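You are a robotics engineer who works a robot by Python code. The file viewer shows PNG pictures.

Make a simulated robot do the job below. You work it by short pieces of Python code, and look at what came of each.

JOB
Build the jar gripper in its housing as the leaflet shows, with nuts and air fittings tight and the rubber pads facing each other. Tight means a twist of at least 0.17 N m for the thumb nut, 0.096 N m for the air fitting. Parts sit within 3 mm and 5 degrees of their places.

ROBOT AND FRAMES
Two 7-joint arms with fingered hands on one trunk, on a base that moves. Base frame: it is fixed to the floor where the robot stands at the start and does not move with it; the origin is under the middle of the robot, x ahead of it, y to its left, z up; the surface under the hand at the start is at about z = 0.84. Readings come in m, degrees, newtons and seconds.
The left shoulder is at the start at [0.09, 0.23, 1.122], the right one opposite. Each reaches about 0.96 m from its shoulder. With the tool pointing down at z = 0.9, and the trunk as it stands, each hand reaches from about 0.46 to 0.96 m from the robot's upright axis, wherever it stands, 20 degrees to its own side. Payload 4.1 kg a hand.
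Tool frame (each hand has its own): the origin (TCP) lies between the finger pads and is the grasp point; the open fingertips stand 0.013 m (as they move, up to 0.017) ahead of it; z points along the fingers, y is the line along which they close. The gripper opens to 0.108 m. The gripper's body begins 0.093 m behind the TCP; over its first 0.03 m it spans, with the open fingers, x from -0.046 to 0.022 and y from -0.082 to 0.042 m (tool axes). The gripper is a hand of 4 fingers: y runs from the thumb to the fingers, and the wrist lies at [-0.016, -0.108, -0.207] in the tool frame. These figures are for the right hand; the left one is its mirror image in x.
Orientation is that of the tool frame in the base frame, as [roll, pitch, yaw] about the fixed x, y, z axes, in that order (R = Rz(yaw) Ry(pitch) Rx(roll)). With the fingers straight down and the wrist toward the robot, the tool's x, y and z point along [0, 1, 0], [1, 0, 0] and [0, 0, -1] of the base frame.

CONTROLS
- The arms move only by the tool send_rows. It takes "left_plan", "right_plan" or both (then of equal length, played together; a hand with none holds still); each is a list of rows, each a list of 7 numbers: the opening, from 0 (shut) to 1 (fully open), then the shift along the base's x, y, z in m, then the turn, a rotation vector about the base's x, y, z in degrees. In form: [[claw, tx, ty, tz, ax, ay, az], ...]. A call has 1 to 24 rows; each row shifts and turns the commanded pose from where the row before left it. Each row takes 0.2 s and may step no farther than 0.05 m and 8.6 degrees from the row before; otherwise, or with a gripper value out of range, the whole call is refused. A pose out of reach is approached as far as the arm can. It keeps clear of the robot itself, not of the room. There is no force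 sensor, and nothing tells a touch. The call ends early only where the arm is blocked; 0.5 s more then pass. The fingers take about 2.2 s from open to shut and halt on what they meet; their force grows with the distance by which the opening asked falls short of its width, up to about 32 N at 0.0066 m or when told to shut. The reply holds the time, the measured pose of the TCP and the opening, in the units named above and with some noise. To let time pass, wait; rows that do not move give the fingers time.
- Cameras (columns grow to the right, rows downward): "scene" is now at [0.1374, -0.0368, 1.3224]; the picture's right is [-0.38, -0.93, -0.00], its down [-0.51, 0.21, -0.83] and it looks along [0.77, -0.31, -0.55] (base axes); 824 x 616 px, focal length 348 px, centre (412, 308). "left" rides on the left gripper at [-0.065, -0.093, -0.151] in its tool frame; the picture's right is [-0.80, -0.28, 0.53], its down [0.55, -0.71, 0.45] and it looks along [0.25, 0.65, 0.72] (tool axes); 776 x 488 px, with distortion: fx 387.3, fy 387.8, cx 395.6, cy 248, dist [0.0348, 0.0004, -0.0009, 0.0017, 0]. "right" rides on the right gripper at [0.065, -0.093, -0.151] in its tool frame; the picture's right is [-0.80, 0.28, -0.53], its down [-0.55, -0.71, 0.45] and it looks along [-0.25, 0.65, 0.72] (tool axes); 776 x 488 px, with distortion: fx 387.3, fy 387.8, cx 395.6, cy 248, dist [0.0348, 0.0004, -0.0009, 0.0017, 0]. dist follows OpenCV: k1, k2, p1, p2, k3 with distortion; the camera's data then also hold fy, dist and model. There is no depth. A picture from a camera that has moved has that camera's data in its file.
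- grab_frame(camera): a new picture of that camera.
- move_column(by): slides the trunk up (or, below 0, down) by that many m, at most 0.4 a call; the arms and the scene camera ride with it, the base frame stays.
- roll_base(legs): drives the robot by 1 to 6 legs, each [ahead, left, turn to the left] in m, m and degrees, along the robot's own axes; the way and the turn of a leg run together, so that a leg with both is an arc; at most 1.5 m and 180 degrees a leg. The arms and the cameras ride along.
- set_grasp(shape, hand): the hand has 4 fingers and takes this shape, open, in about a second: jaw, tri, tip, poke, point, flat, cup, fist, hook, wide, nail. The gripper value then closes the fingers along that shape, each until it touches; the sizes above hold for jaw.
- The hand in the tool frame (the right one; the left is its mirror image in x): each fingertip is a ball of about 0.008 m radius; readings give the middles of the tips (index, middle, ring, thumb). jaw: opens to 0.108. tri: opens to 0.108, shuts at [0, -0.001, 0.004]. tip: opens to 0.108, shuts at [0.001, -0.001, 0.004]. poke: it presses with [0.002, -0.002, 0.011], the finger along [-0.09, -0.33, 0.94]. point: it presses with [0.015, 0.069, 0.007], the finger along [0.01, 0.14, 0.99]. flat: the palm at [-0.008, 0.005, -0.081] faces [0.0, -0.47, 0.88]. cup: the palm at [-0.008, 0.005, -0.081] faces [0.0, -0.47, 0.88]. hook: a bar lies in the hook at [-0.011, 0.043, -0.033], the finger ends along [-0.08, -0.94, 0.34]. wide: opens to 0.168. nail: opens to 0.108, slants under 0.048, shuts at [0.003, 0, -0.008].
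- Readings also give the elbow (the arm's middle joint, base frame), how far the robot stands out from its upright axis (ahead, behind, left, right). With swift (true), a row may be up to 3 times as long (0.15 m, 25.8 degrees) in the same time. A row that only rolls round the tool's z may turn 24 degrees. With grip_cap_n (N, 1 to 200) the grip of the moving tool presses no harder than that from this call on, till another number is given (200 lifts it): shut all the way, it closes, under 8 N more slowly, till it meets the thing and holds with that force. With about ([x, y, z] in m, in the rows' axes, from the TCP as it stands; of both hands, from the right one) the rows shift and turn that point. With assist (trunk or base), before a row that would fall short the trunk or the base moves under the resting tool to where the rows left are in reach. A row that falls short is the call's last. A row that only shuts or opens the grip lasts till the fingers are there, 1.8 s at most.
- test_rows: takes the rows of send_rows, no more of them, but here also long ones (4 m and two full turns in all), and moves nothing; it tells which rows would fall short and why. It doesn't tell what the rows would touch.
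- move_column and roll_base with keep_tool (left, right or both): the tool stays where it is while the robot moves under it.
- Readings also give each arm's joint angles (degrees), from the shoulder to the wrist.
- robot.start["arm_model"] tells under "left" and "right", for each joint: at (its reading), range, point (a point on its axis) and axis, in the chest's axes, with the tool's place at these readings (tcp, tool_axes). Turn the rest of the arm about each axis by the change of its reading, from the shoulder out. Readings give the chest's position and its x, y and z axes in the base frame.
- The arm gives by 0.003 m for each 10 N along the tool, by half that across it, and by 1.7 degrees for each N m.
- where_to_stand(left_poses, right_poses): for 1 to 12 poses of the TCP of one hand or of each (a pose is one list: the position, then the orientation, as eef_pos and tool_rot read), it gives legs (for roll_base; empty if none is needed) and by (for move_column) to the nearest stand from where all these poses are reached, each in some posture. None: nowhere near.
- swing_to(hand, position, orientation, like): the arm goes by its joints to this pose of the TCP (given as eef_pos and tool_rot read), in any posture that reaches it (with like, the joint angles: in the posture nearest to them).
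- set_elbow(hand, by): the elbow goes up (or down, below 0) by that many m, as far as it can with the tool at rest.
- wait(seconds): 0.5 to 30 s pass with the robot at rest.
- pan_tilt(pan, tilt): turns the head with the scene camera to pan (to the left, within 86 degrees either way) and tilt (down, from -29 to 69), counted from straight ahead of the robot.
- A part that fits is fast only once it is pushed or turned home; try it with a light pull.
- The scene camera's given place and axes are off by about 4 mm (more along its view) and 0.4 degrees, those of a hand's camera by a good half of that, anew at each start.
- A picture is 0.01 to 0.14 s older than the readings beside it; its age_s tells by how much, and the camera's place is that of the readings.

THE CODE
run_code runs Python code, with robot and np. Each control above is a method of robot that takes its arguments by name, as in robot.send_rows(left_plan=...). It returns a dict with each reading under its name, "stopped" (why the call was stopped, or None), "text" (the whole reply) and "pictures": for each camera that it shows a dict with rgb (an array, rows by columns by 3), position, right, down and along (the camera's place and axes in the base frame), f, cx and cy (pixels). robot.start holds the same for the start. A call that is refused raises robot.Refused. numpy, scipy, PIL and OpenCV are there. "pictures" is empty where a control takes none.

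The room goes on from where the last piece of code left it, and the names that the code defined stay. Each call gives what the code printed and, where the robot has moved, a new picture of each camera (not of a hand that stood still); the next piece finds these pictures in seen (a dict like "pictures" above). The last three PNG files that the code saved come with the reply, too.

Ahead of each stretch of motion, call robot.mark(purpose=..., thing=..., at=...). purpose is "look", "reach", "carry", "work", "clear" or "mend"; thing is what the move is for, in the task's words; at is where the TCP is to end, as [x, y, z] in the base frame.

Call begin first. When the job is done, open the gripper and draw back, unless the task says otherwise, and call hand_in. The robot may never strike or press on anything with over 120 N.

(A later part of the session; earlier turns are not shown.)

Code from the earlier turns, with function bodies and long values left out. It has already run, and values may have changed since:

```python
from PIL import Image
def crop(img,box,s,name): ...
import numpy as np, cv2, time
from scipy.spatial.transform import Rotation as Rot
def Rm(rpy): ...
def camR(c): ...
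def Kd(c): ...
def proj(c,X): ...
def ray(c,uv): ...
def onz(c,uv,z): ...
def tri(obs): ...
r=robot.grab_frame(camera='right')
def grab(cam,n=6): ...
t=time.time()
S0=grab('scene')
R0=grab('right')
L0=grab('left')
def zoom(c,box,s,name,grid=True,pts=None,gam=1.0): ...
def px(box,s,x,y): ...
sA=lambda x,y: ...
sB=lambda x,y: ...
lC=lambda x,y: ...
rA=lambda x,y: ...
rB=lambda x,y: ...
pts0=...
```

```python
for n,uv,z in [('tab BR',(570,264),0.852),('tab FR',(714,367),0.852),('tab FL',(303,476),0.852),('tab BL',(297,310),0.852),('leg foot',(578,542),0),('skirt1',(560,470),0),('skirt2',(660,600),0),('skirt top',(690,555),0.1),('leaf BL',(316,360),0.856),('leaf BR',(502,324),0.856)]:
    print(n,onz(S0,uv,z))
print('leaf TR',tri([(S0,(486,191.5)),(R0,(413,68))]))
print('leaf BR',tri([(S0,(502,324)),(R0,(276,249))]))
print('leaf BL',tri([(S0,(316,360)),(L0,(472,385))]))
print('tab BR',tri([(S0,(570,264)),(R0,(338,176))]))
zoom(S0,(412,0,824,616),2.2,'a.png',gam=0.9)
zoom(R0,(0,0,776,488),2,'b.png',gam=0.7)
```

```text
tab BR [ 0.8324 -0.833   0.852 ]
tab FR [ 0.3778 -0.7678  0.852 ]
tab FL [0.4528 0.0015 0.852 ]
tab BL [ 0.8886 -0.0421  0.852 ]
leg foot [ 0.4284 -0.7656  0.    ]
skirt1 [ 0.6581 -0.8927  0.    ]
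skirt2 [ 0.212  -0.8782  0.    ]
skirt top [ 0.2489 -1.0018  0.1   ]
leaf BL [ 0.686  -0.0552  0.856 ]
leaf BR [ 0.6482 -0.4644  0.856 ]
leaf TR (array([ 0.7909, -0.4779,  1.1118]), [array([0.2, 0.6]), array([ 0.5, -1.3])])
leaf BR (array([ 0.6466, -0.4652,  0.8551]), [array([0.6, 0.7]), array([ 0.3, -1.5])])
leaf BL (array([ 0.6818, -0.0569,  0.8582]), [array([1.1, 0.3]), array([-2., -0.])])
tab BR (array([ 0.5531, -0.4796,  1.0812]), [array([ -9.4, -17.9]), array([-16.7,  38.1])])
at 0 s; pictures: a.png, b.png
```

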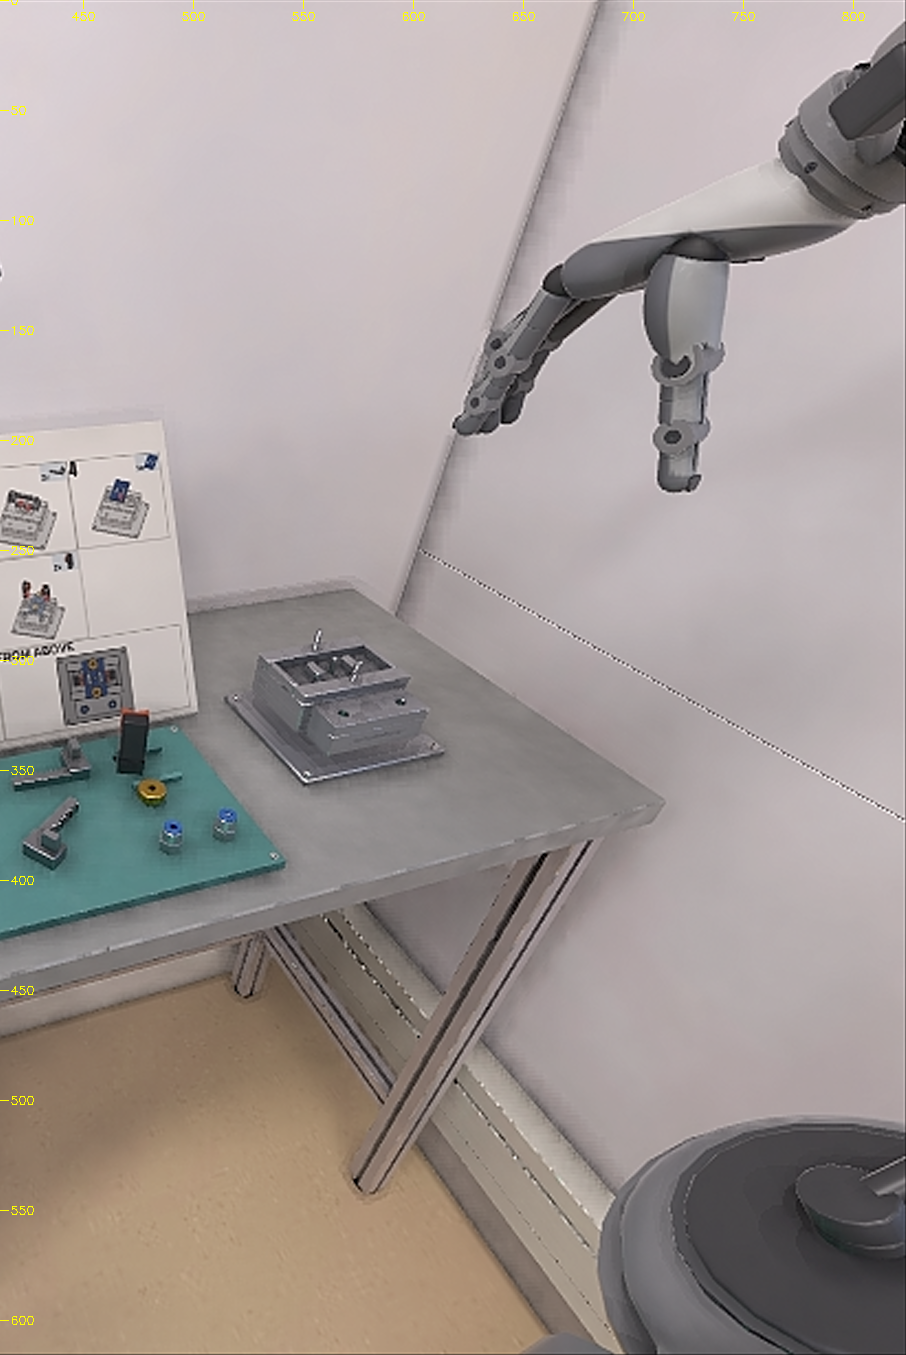

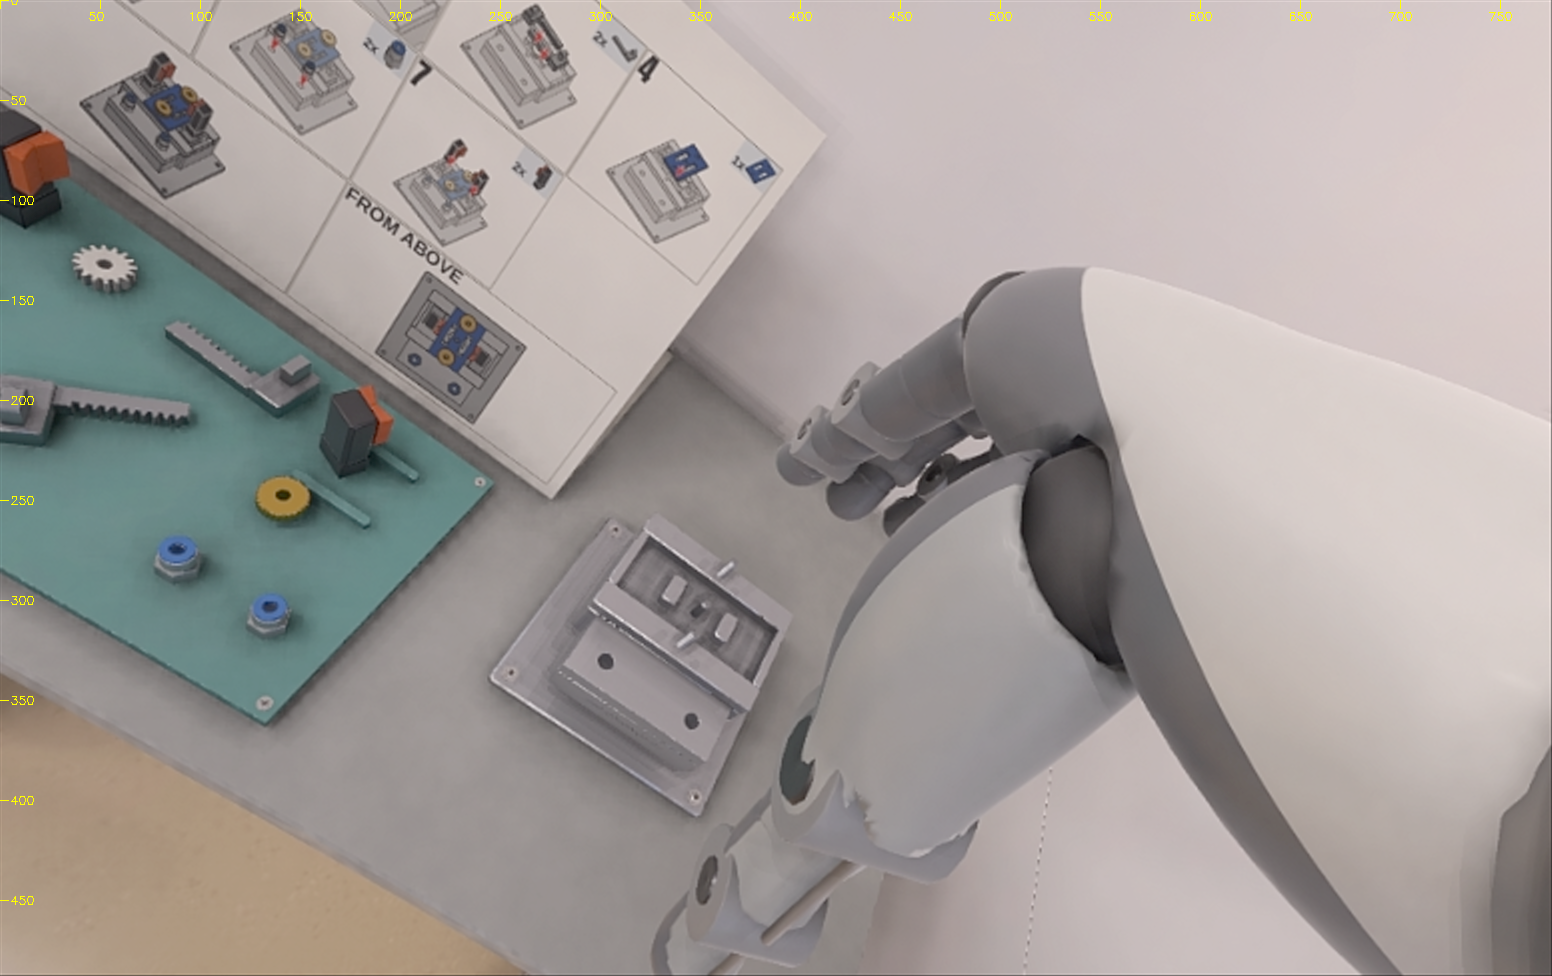

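```python
def ortho(c,org,ex,ey,w,h,res,gam=0.8):
    # image right=ex, image up=ey ; centred at org
    u=(np.arange(int(w/res))-w/res/2)*res; v=(np.arange(int(h/res))-h/res/2)*res
    U,V=np.meshgrid(u,v); X=np.array(org)+U[...,None]*np.array(ex)-V[...,None]*np.array(ey)
    p=proj(c,X).astype(np.float32)
    o=cv2.remap(c['rgb'],p[...,0],p[...,1],cv2.INTER_CUBIC)
    return (255*(o/255.)**gam).astype(np.uint8)
TR=np.array([0.7909,-0.4779,1.1118]);BR=np.array([0.6466,-0.4652,0.8551]);BL=np.array([0.6818,-0.0569,0.8582])
ex=(BR-BL)/np.linalg.norm(BR-BL); ey=TR-BR; ey-=ex*(ey@ex); ey/=np.linalg.norm(ey)
cen=(BL+TR)/2
Image.fromarray(ortho(L0,cen,ex,ey,0.43,0.31,0.0003)).save('a.png')
# from-above drawing by homography from plate corners
src=np.float32([px((170,120),10,*p) for p in [(430,150),(933,535),(667,920),(172,558)]])
dst=np.float32([(50,50),(50+1120,50),(50+1120,50+980),(50,50+980)])
o=cv2.warpPerspective(R0['rgb'],cv2.getPerspectiveTransform(src,dst),(1220,1080),flags=cv2.INTER_CUBIC)
Image.fromarray((255*(o/255.)**0.7).astype(np.uint8)).save('b.png')
Image.fromarray(ortho(R0,(0.59,-0.578,0.916),(0,-1,0),(1,0,0),0.17,0.17,0.00015)).save('c.png')
AM=robot.start['arm_model']
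def fk(q,hand,chest,cax,full=False):
    m=AM[hand]; T=np.eye(4); pts=[]
    for i in range(7):
        a=np.array(m['axis'][i]);a=a/np.linalg.norm(a);p=np.array(m['point'][i])
        pts.append((T@np.r_[p,1])[:3])
        Ti=np.eye(4);Ti[:3,:3]=Rot.from_rotvec(a*np.radians(q[i]-m['at'][i])).as_matrix();Ti[:3,3]=p-Ti[:3,:3]@p
        T=T@Ti
    C=np.array(cax).T
    p=np.array(chest)+C@(T@np.r_[m['tcp'],1])[:3]; R=C@T[:3,:3]@np.array(m['tool_axes']).T
    if full: return p,R,np.array(chest)+np.array(pts)@C.T
    return p,R
st=robot.start
print(fk(st['right_joint angles'],'right',st['chest position'],st['chest axes'],True))
```

```text
(array([ 0.4303, -0.5252,  1.1831]), array([[-0.0005,  1.    ,  0.0012],
       [ 1.    ,  0.0005, -0.0002],
       [-0.0002,  0.0012, -1.    ]]), array([[ 0.0699, -0.165 ,  1.0925],
       [ 0.0867, -0.2362,  1.1001],
       [ 0.0482, -0.3259,  1.1607],
       [-0.0129, -0.5386,  1.3151],
       [ 0.0917, -0.5356,  1.3495],
       [ 0.3218, -0.5415,  1.3899],
       [ 0.355 , -0.5415,  1.3461]]))
at 0 s; pictures: a.png, b.png, c.png
```

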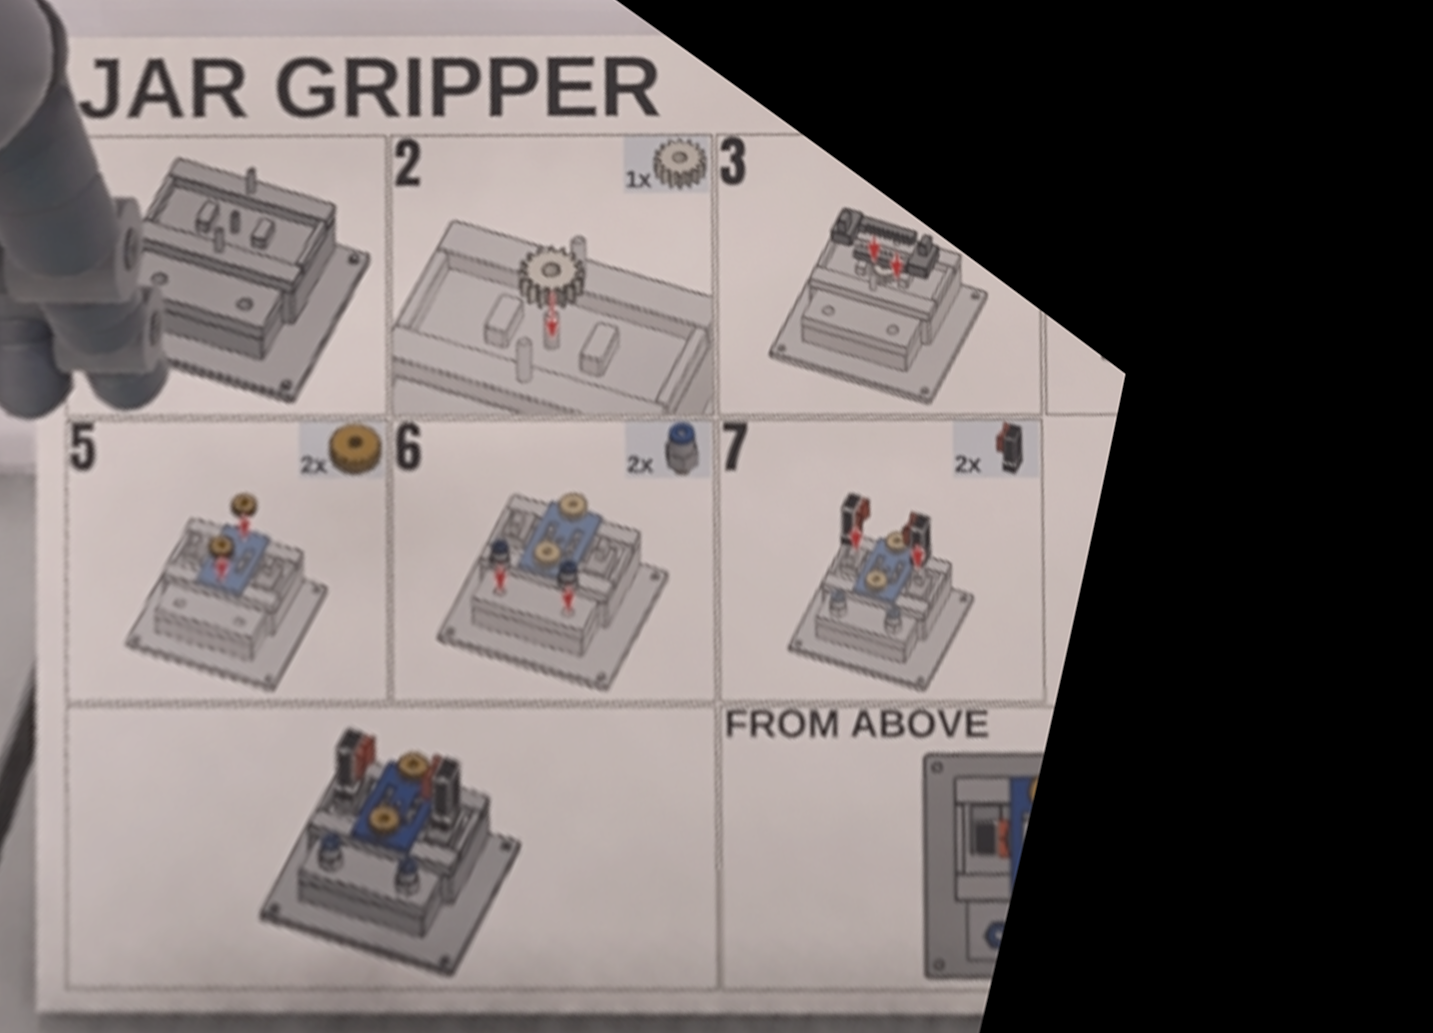

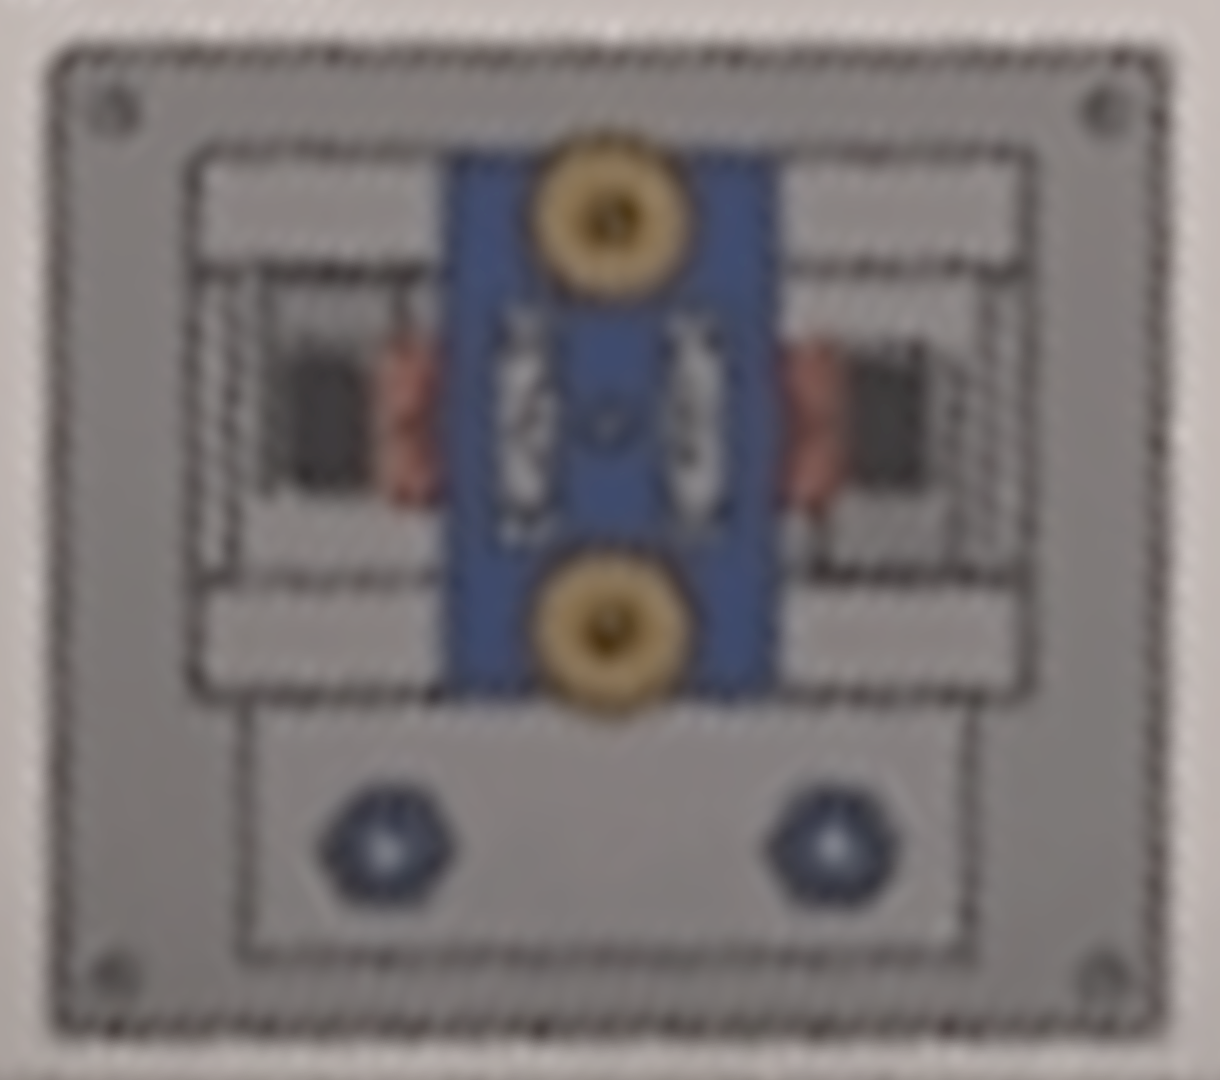

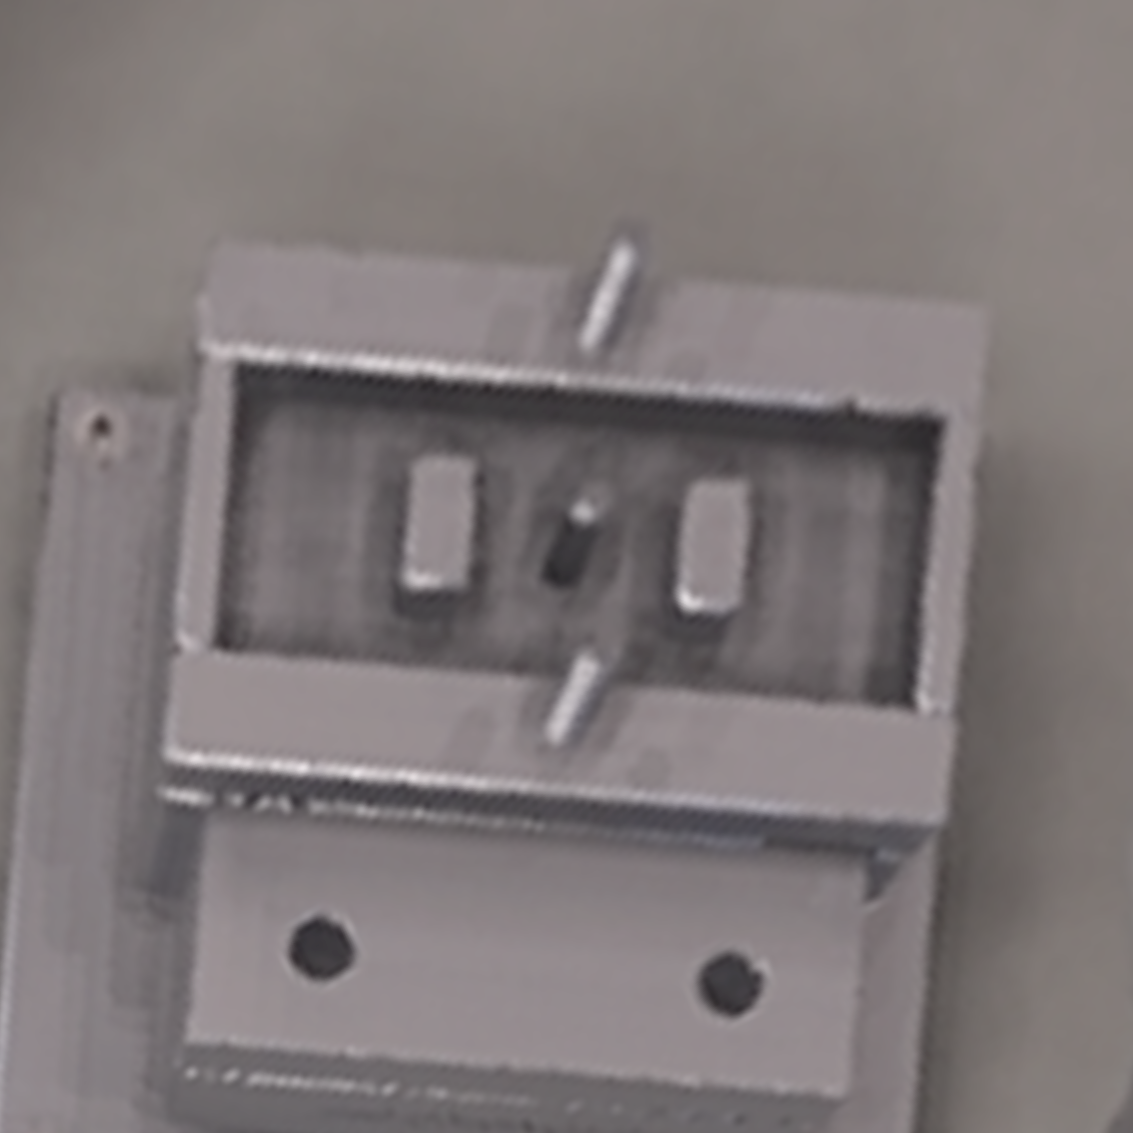

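```python
def Rh(h,tilt=0,side=0):
    # tool down, fingers' side toward heading h ; tilt about tool x, side about tool y
    return Rm([180,0,90+h])@Rot.from_euler('xy',[tilt,side],degrees=True).as_matrix()
cur=np.array(st['right_eef_pos'])
def trial(P,h0,step,n=20,z=None):
    rows=[[1,*(np.array(P)-cur),0,0,h0]]+[[1,0,0,0,0,0,step]]*n
    r=robot.test_rows(right_plan=rows); return r
r=trial((0.596,-0.578,0.93),-20,10,14); print(r['text'])
r=trial((0.596,-0.578,0.93),-20,-10,18); print(r['text'])
r=trial((0.613,-0.197,0.875),0,-10,16); print(r['text'])
r=trial((0.59,-0.375,0.90),0,-10,16); print(r['text'])
print(r.keys())
```

```text
every row is in reach
right fingertips at the last pose, as now bent (base frame): [[0.557, -0.528, 0.927], [0.573, -0.517, 0.927], [0.588, -0.508, 0.931], [0.631, -0.625, 0.929]]
right hand would fall short: row 19 (row 19: joint 3, 7 at its end (1 is at the shoulder); short by 0.003 m and 12.0 degrees; another posture of the arm reaches the last pose; with assist the robot looks for a place from which the rows are in reach)
right fingertips at the last pose, as now bent (base frame): [[0.534, -0.564, 0.927], [0.54, -0.546, 0.927], [0.546, -0.529, 0.931], [0.655, -0.59, 0.929]]
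right hand would fall short: row 7, 8, 9, 10, 11, 12, 13, 14, 15, 16, 17 (row 7: the arm would meet the other arm; short by 0.001 m and 11.0 degrees; the last pose is in reach with the trunk moved by 0.05 m; with assist the robot looks for a place from which the rows are in reach)
right fingertips at the last pose, as now bent (base frame): [[0.558, -0.224, 0.872], [0.55, -0.207, 0.872], [0.544, -0.19, 0.876], [0.667, -0.168, 0.874]]
right hand would fall short: row 16, 17 (row 16: joint 3, 7 at its end (1 is at the shoulder); short by 0.001 m and 5.0 degrees; another posture of the arm reaches the last pose; with assist the robot looks for a place from which the rows are in reach)
right fingertips at the last pose, as now bent (base frame): [[0.535, -0.402, 0.897], [0.527, -0.385, 0.897], [0.521, -0.368, 0.901], [0.644, -0.346, 0.899]]
dict_keys(['stopped', 'text', 'right hand would fall short', 'right fingertips at the last pose, as now bent (base frame)', 'pictures'])
at 0 s; pictures: scene
```

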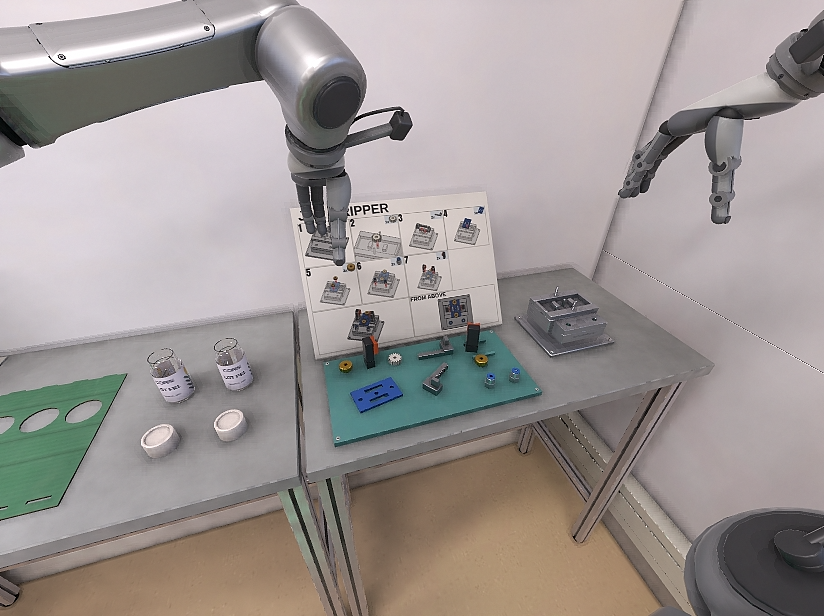

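```python
LOG=[]; CMD={'right':dict(p=np.array(st['right_eef_pos']),R=Rh(0),g=1.0),'left':dict(p=np.array(st['left_eef_pos']),R=Rh(0),g=1.0)}
last=st
def plan(wps,hand='right',vmax=0.04,wmax=8.0,ease=True,n=None):
    """wps: list of (p,R,g); returns rows along a rounded path"""
    c=CMD[hand]; P=[c['p']];RR=[c['R']];G=[c['g']]
    for p,R,g in wps:
        P.append(P[-1] if p is None else np.array(p,float)); RR.append(RR[-1] if R is None else R); G.append(G[-1] if g is None else g)
    cost=[max(np.linalg.norm(P[i+1]-P[i])/vmax,np.degrees(Rot.from_matrix(RR[i+1]@RR[i].T).magnitude())/wmax,1e-3) for i in range(len(P)-1)]
    S=np.r_[0,np.cumsum(cost)]; tot=S[-1]
    if ease and tot>2:
        N=n or int(np.ceil(tot+1.3)); w=np.ones(N); w[0]=0.6; w[-1]=0.35; w[-2]=0.75
    else:
        N=n or max(1,int(np.ceil(tot))); w=np.ones(N)
    s=np.cumsum(w)/w.sum()*tot
    rows=[];pp=P[0];Rp=RR[0]
    for x in s:
        i=min(np.searchsorted(S,x-1e-9)-1,len(cost)-1); i=max(i,0); a=(x-S[i])/cost[i]
        p=P[i]+a*(P[i+1]-P[i]); R=Rot.from_rotvec(a*Rot.from_matrix(RR[i+1]@RR[i].T).as_rotvec()).as_matrix()@RR[i]
        g=G[i]+a*(G[i+1]-G[i])
        rows.append([float(np.clip(g,0,1)),*map(float,p-pp),*map(float,np.degrees(Rot.from_matrix(R@Rp.T).as_rotvec()))]); pp=p;Rp=R
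    return rows
def apply(rows,hand):
    c=CMD[hand]
    for r in rows:
        c['p']=c['p']+np.array(r[1:4]); c['R']=Rot.from_rotvec(np.radians(r[4:7])).as_matrix()@c['R']; c['g']=r[0]
def report(r,hand='right'):
    p=np.array(r[hand+'_eef_pos']);R=Rm(r[hand+'_tool_rot']);c=CMD[hand]
    print('t',r['time'],'stop',r['stopped'],'pos',p,'err mm',np.round((p-c['p'])*1e3,1),'rot err',np.round(np.degrees(Rot.from_matrix(R@c['R'].T).as_rotvec()),1),'w',r[hand+'_grip_width'],'q',r[hand+'_joint angles'],'elb',r[hand+'_elbow'])
def send(rows=None,left=None,quiet=False,**kw):
    global last
    n=len(rows if rows is not None else left)
    for i in range(0,n,24):
        a={}
        if rows is not None: a['right_plan']=rows[i:i+24]
        if left is not None: a['left_plan']=left[i:i+24]
        r=robot.send_rows(**a,**kw); last=r
        if rows is not None: apply(rows[i:i+24],'right')
        if left is not None: apply(left[i:i+24],'left')
        LOG.append(({k:v for k,v in r.items() if k!='pictures'},{k:{a:b for a,b in v.items() if a!='rgb'} for k,v in r['pictures'].items()},dict(CMD['right'])))
        if r['stopped']: print('STOPPED',r['text']); break
    if not quiet: report(r,'right' if rows is not None else 'left')
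    return r
def go(wps,vmax=0.04,wmax=8.0,ease=True,n=None,**kw):
    return send(plan(wps,'right',vmax,wmax,ease,n),**kw)
r=robot.set_grasp(shape='tri',hand='right'); print(r['text'])
rl=plan([((0.52,0.20,1.12),Rh(-65),1.0)],'left',n=11)
rr=plan([((0.52,-0.40,1.03),Rh(-5),0.6)],'right',n=11)
print(robot.test_rows(left_plan=rl,right_plan=rr)['text'])
robot.mark(purpose='reach',thing='gear',at=[0.52,-0.40,1.03])
r=send(rr,rl); print(r['text'])
```

```text
time: 0.9
left_eef_pos: [0.6301, -0.1125, 1.1123]
left_tool_rot: [-179.9, -0.1, 90.0]
left_grip_width: 0.1078
left_shape: jaw
left_fingertips: [[-0.0096, 0.0609, 0.0038], [0.0092, 0.0617, 0.004], [0.028, 0.0624, 0.0001], [0.0068, -0.061, 0.0014]]
left_joint angles: [111.5, 27.9, -69.5, 73.1, -103.9, 89.4, -111.4]
left_elbow: [0.4436, 0.2236, 1.2757]
right_eef_pos: [0.4338, -0.5291, 1.1809]
right_tool_rot: [-179.9, 0.0, 90.1]
right_grip_width: 0.1054
right_shape: tri
right_fingertips: [[0.01, 0.0609, 0.004], [-0.01, 0.0626, 0.0039], [-0.028, -0.0069, -0.058], [-0.0069, -0.0612, 0.0028]]
right_joint angles: [50.8, 132.8, -31.7, 116.7, 121.4, -61.7, 16.6]
right_elbow: [-0.0103, -0.5362, 1.3168]
trunk travel left (down, up): [-0.6, 0.34]
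robot x, y, heading: [-0.002, -0.0044, 0.1]
stands out: [0.712, 0.289, 0.31, 0.622]
chest position: [0.0033, -0.0017, 1.0922]
chest axes: [[1.0, 0.0, -0.0031], [0.0, 1.0, 0.0022], [0.0031, -0.0022, 1.0]]
head pan, tilt: [-22.2, 33.5]
left hand would fall short: row 9, 10, 11 (row 9: joint 7 at its end (1 is at the shoulder); short by 0.031 m and 6.0 degrees; another posture of the arm reaches the last pose; with assist the robot looks for a place from which the rows are in reach)
left fingertips at the last pose, as now bent (base frame): [[0.536, 0.142, 1.117], [0.554, 0.15, 1.117], [0.57, 0.157, 1.121], [0.499, 0.26, 1.119]]
right fingertips at the last pose, as now bent (base frame): [[0.581, -0.393, 1.027], [0.58, -0.413, 1.027], [0.509, -0.425, 1.089], [0.458, -0.399, 1.029]]
t 3.8 stop None pos [ 0.511  -0.4122  1.0481] err mm [ -9.  -12.2  18.1] rot err [ 0.3 -0.   0.5] w 0.0691 q [30.8, 109.1, -15.7, 134.7, 83.2, -64.8, 58.0] elb [0.1034, -0.601, 1.2293]
time: 3.8
left_eef_pos: [0.5416, 0.1368, 1.1181]
left_tool_rot: [180.0, 0.3, 38.9]
left_grip_width: 0.1077
left_shape: jaw
left_fingertips: [[-0.0096, 0.0609, 0.0038], [0.0092, 0.0617, 0.004], [0.028, 0.0624, 0.0001], [0.0068, -0.061, 0.0014]]
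left_joint angles: [76.5, 60.7, -32.6, 101.8, -84.6, 87.7, -171.9]
left_elbow: [0.3759, 0.4848, 1.1419]
left hand out of reach, approached as far as the arm can: row 9 (row 9: joint 7 at its end (1 is at the shoulder); short by 0.031 m and 6.0 degrees)
right_eef_pos: [0.511, -0.4122, 1.0481]
right_tool_rot: [180.0, -0.3, 85.5]
right_grip_width: 0.0691
right_shape: tri
right_fingertips: [[0.0093, 0.0434, 0.0042], [-0.0102, 0.0419, 0.0044], [-0.0269, -0.0084, -0.0588], [-0.0044, -0.0421, 0.0031]]
right_joint angles: [30.8, 109.1, -15.7, 134.7, 83.2, -64.8, 58.0]
right_elbow: [0.1034, -0.601, 1.2293]
left joints allow a turn about the tool's z of: [0.0, -360.0]
right joints allow a turn about the tool's z of: [120.0, -220.0]
trunk travel left (down, up): [-0.6, 0.34]
robot x, y, heading: [-0.002, -0.0044, 0.1]
stands out: [0.617, 0.289, 0.569, 0.682]
chest position: [0.0034, -0.0007, 1.0907]
chest axes: [[1.0, 0.0001, -0.0037], [-0.0001, 1.0, 0.0009], [0.0037, -0.0009, 1.0]]
head pan, tilt: [-22.2, 33.5]
at 4 s; pictures: scene, right, left
```

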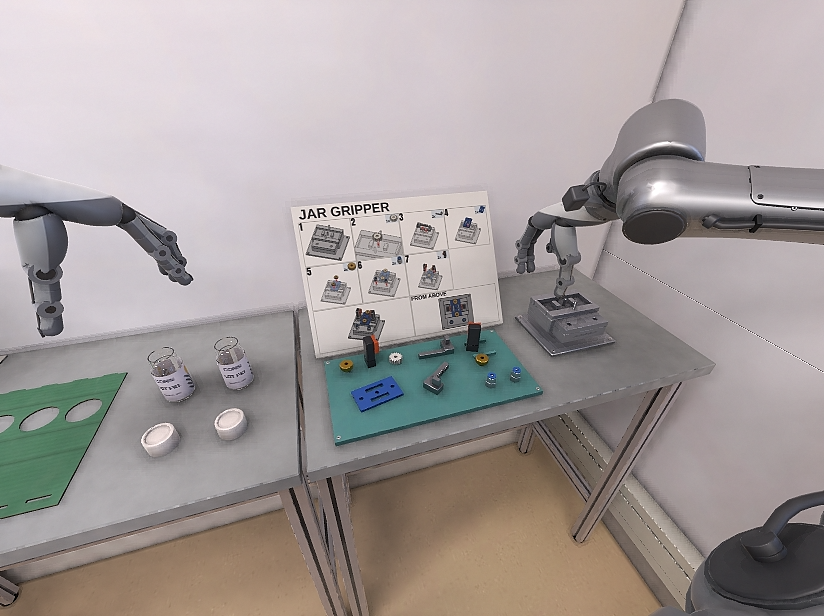

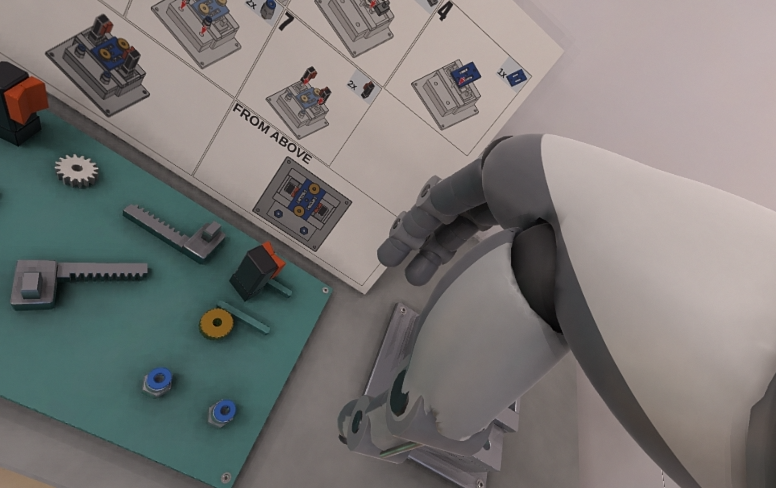

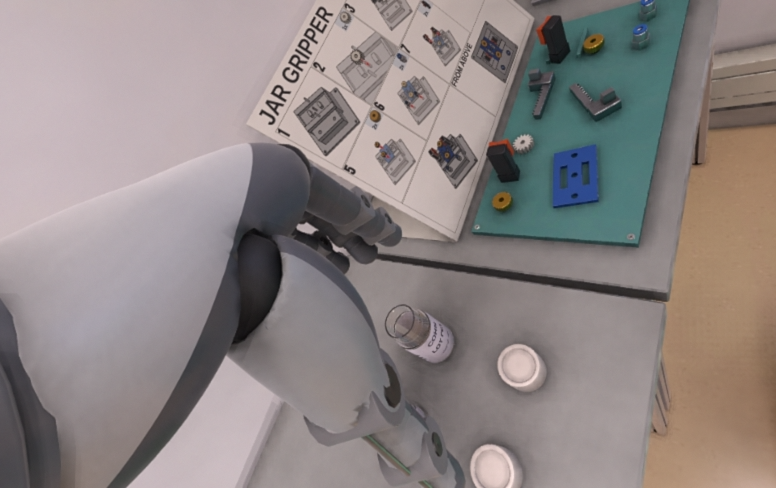

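```python
apply([[r_[0]]+[-x for x in r_[1:]] for r_ in rr[:8:-1]],'right'); CMD['right']['g']=rr[8][0]
CMD['left']=dict(p=np.array(last['left_eef_pos']),R=Rm(last['left_tool_rot']),g=1.0)
report(last)
IM={'R0':R0,'L0':L0,'S0':S0}
def snap(name,cam='right',n=5):
    c=grab(cam,n); c['state']={k:v for k,v in last.items() if k!='pictures'}; c['cmd']=dict(CMD['right']); IM[name]=c; return c
R0['state']={k:v for k,v in st.items() if k!='pictures'}
R1=snap('R1'); L1=snap('L1','left'); S1=snap('S1','scene',2)
print({k:R1[k] for k in ['position','right','down','along']}, last['pictures']['right']['position'])
def check(rows,**kw):
    ok=True
    t=robot.test_rows(right_plan=rows[:24],**kw)['text']
    if 'every row is in reach' not in t: print(t); ok=False
    return ok
def go(wps,vmax=0.04,wmax=8.0,ease=True,n=None,**kw):
    rows=plan(wps,'right',vmax,wmax,ease,n)
    if not check(rows): raise Exception('not in reach')
    return send(rows,**kw)
robot.mark(purpose='reach',thing='gear',at=[0.613,-0.197,0.945])
r=go([((0.58,-0.27,0.99),Rh(-5),0.5),((0.613,-0.197,0.945),Rh(-5),0.42)])
R2=snap('R2'); print(r['right_fingertips'])
zoom(R2,(0,0,776,488),2,'a.png',gam=0.7)
zoom(R1,(0,130,350,488),4,'b.png',gam=0.7)
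```

```text
t 3.8 stop None pos [ 0.511  -0.4122  1.0481] err mm [0.8 2.5 1. ] rot err [ 0.3 -0.  -0.1] w 0.0691 q [30.8, 109.1, -15.7, 134.7, 83.2, -64.8, 58.0] elb [0.1034, -0.601, 1.2293]
Traceback (most recent call last):
  File "code9", line 10, in <module>
    print({k:R1[k] for k in ['position','right','down','along']}, last['pictures']['right']['position'])
                                                                  ~~~~~~~~~~~~~~~~^^^^^^^^^
KeyError: 'right'
at 4 s; pictures: none, as the robot has not moved
```

```python
print(last['pictures'].keys(), {k:R1[k] for k in ['position','right','down','along']})
def check(rows,**kw):
    t=robot.test_rows(right_plan=rows[:24],**kw)['text']
    if 'every row is in reach' not in t: print(t); return False
    return True
def go(wps,vmax=0.04,wmax=8.0,ease=True,n=None,**kw):
    rows=plan(wps,'right',vmax,wmax,ease,n)
    if not check(rows): raise Exception('not in reach')
    return send(rows,**kw)
robot.mark(purpose='reach',thing='gear',at=[0.613,-0.197,0.945])
r=go([((0.58,-0.27,0.99),Rh(-5),0.5),((0.613,-0.197,0.945),Rh(-5),0.42)])
R2=snap('R2'); print(r['right_fingertips'])
zoom(R2,(0,0,776,488),2,'a.png',gam=0.7)
zoom(R1,(0,130,350,488),4,'b.png',gam=0.7)
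```

```text
dict_keys([]) {'position': array([ 0.4229, -0.3419,  1.1992]), 'right': array([ 0.2191, -0.8195,  0.5295]), 'down': array([-0.7466, -0.4902, -0.4497]), 'along': array([ 0.6282, -0.2969, -0.7192])}
t 5.9 stop None pos [ 0.6114 -0.1941  0.9454] err mm [-1.6  2.9  0.4] rot err [ 0.2  0.1 -0.1] w 0.0467 q [59.2, 56.8, -46.8, 129.5, 50.2, -98.8, 78.0] elb [0.3697, -0.4949, 1.0357]
[[0.0094, 0.0314, 0.0047], [-0.01, 0.0298, 0.0042], [-0.0271, -0.007, -0.0601], [-0.0032, -0.0314, 0.0026]]
at 6 s; pictures: scene, right, a.png, b.png
```

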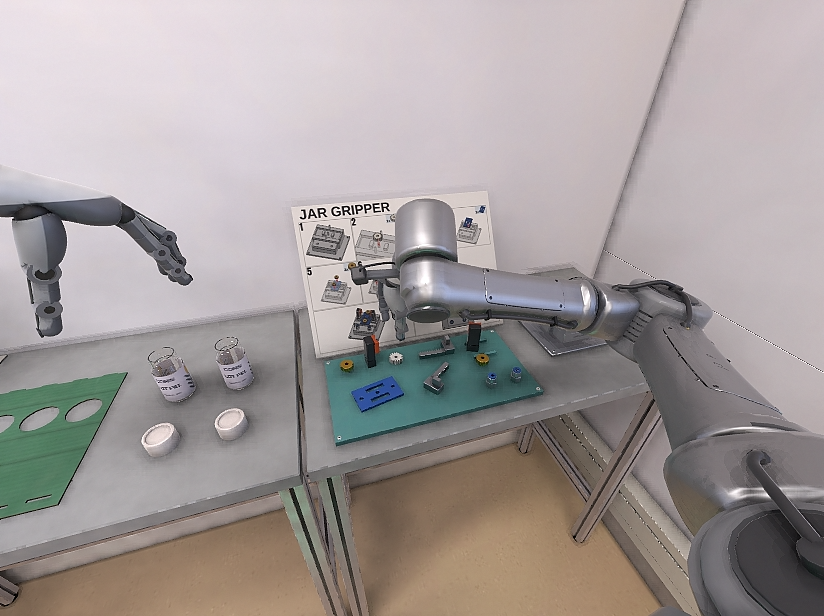

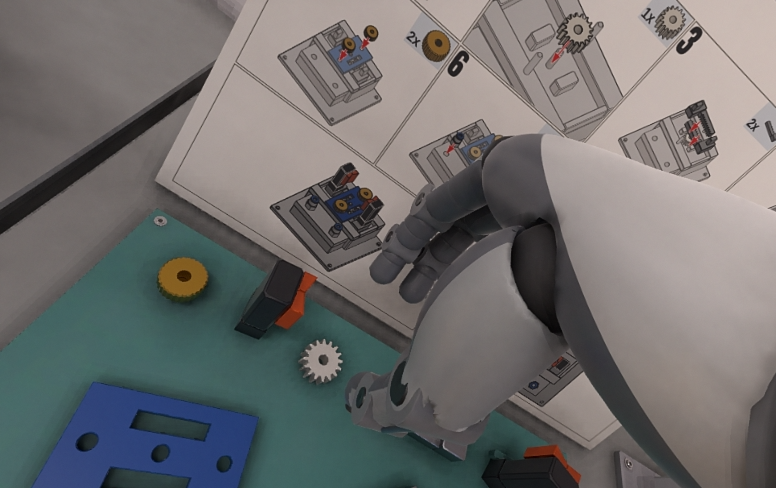

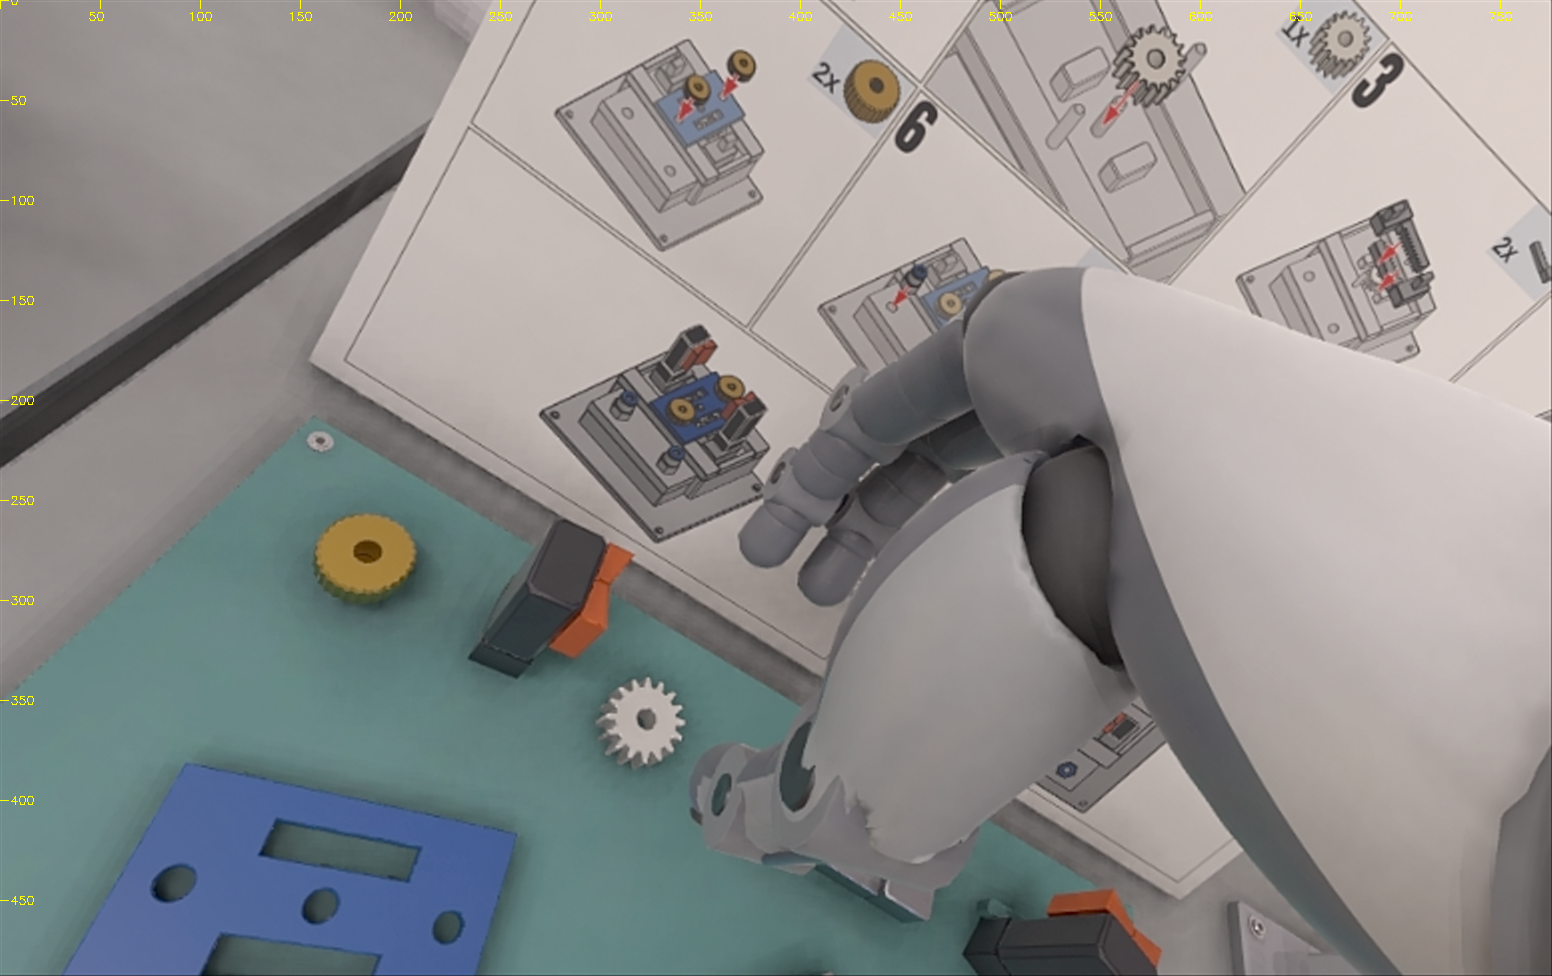

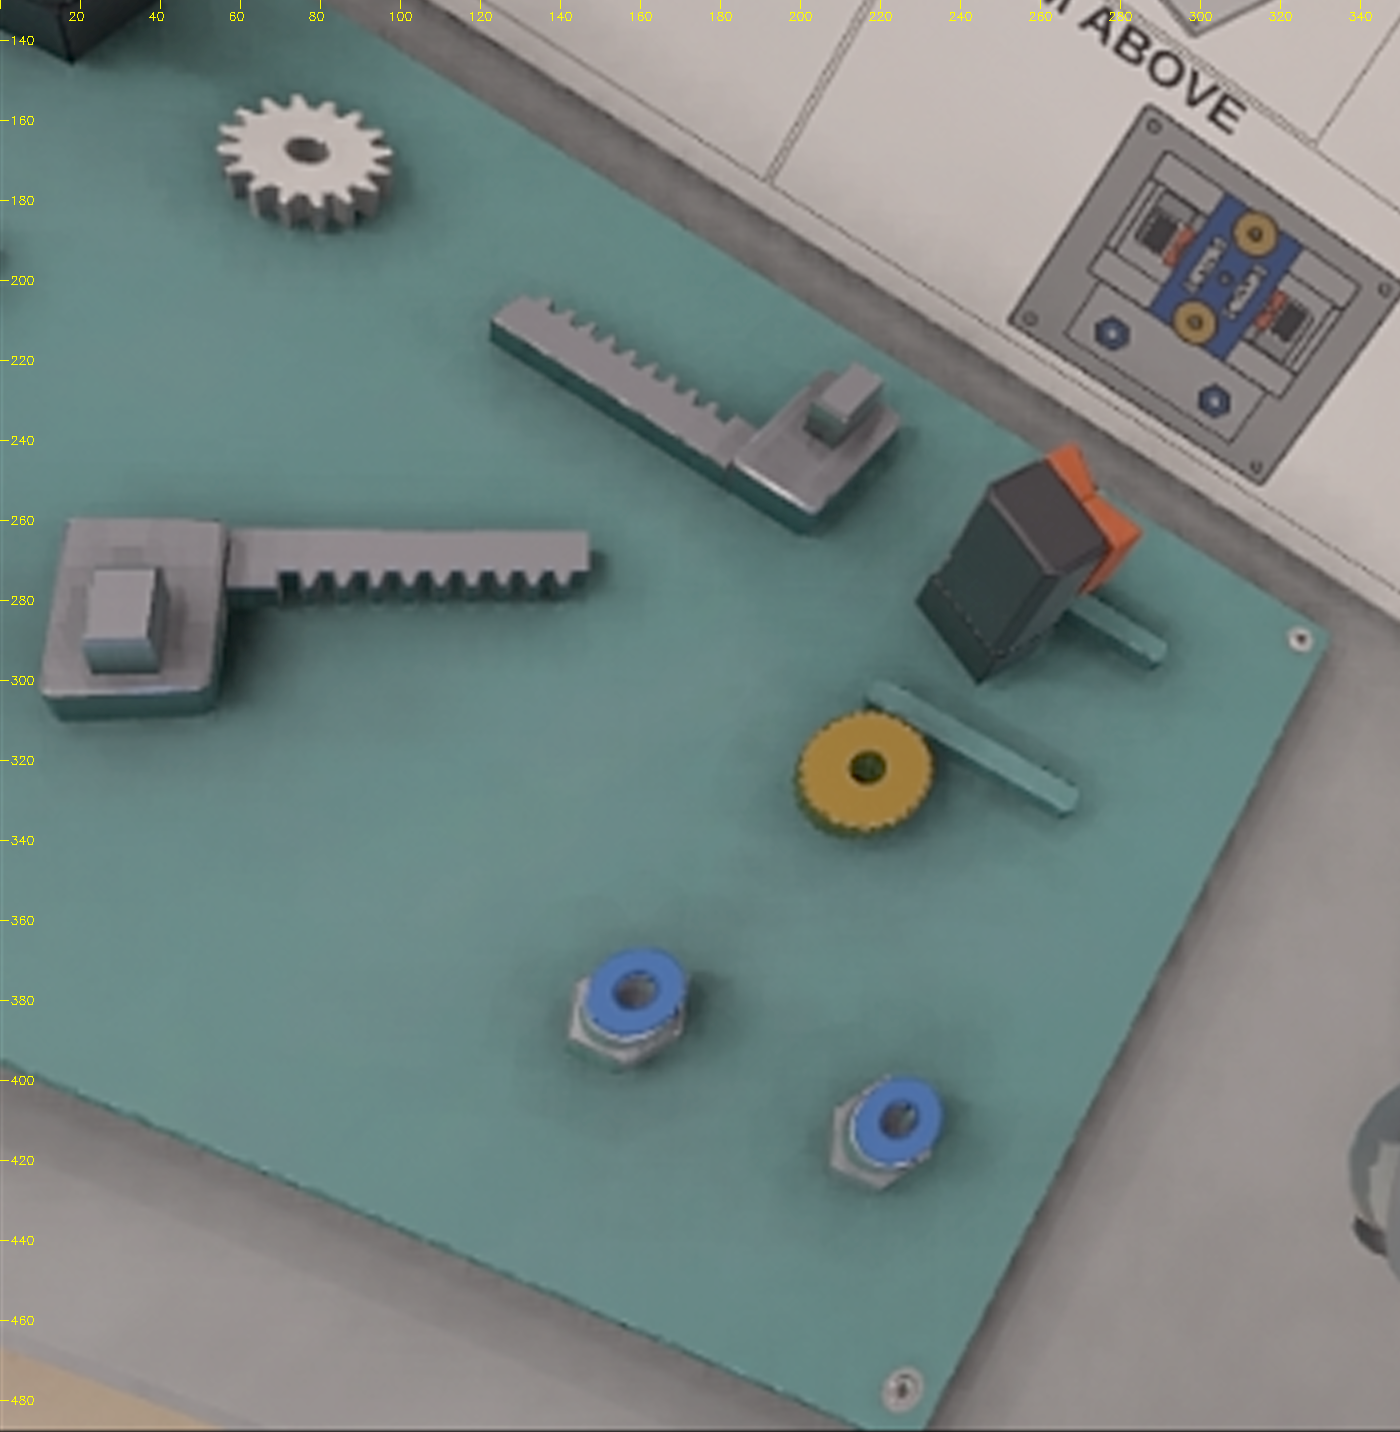

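```python
def toolpose(s,hand='right'): return np.array(s[hand+'_eef_pos']),Rm(s[hand+'_tool_rot'])
for k in ['R0','R1','R2']:
    c=IM[k];p,R=toolpose(c['state']); print(k,R.T@(c['position']-p),(R.T@camR(c)).T.round(4).tolist())
p,R=toolpose(R2['state'])
def ballpts(c,X,r=0.008):
    v=X-c['position'];v/=np.linalg.norm(v);a=np.cross(v,[0,0,1]);a/=np.linalg.norm(a);b=np.cross(v,a)
    t=np.linspace(0,2*np.pi,24,endpoint=False); return proj(c,X+r*(np.outer(np.cos(t),a)+np.outer(np.sin(t),b)))
pts=np.vstack([ballpts(R2,p+R@np.array(f)) for f in R2['state']['right_fingertips']])
zoom(R2,(280,230,460,450),6,'a.png',pts=pts,gam=0.6)
zoom(R2,(20,200,330,488),4.5,'b.png',gam=0.6)
zoom(L1,(440,0,700,260),5,'c.png',gam=0.7)
```

```text
R0 [ 0.065  -0.0929 -0.1519] [[-0.7991, 0.2818, -0.5312], [-0.5477, -0.7055, 0.4498], [-0.248, 0.6503, 0.718]]
R1 [ 0.064  -0.0933 -0.1508] [[-0.797, 0.2827, -0.5337], [-0.5496, -0.7058, 0.4469], [-0.2504, 0.6495, 0.7179]]
R2 [ 0.0648 -0.0922 -0.1498] [[-0.7975, 0.2829, -0.5329], [-0.5494, -0.7055, 0.4476], [-0.2493, 0.6498, 0.7181]]
at 6 s; pictures: a.png, b.png, c.png
```

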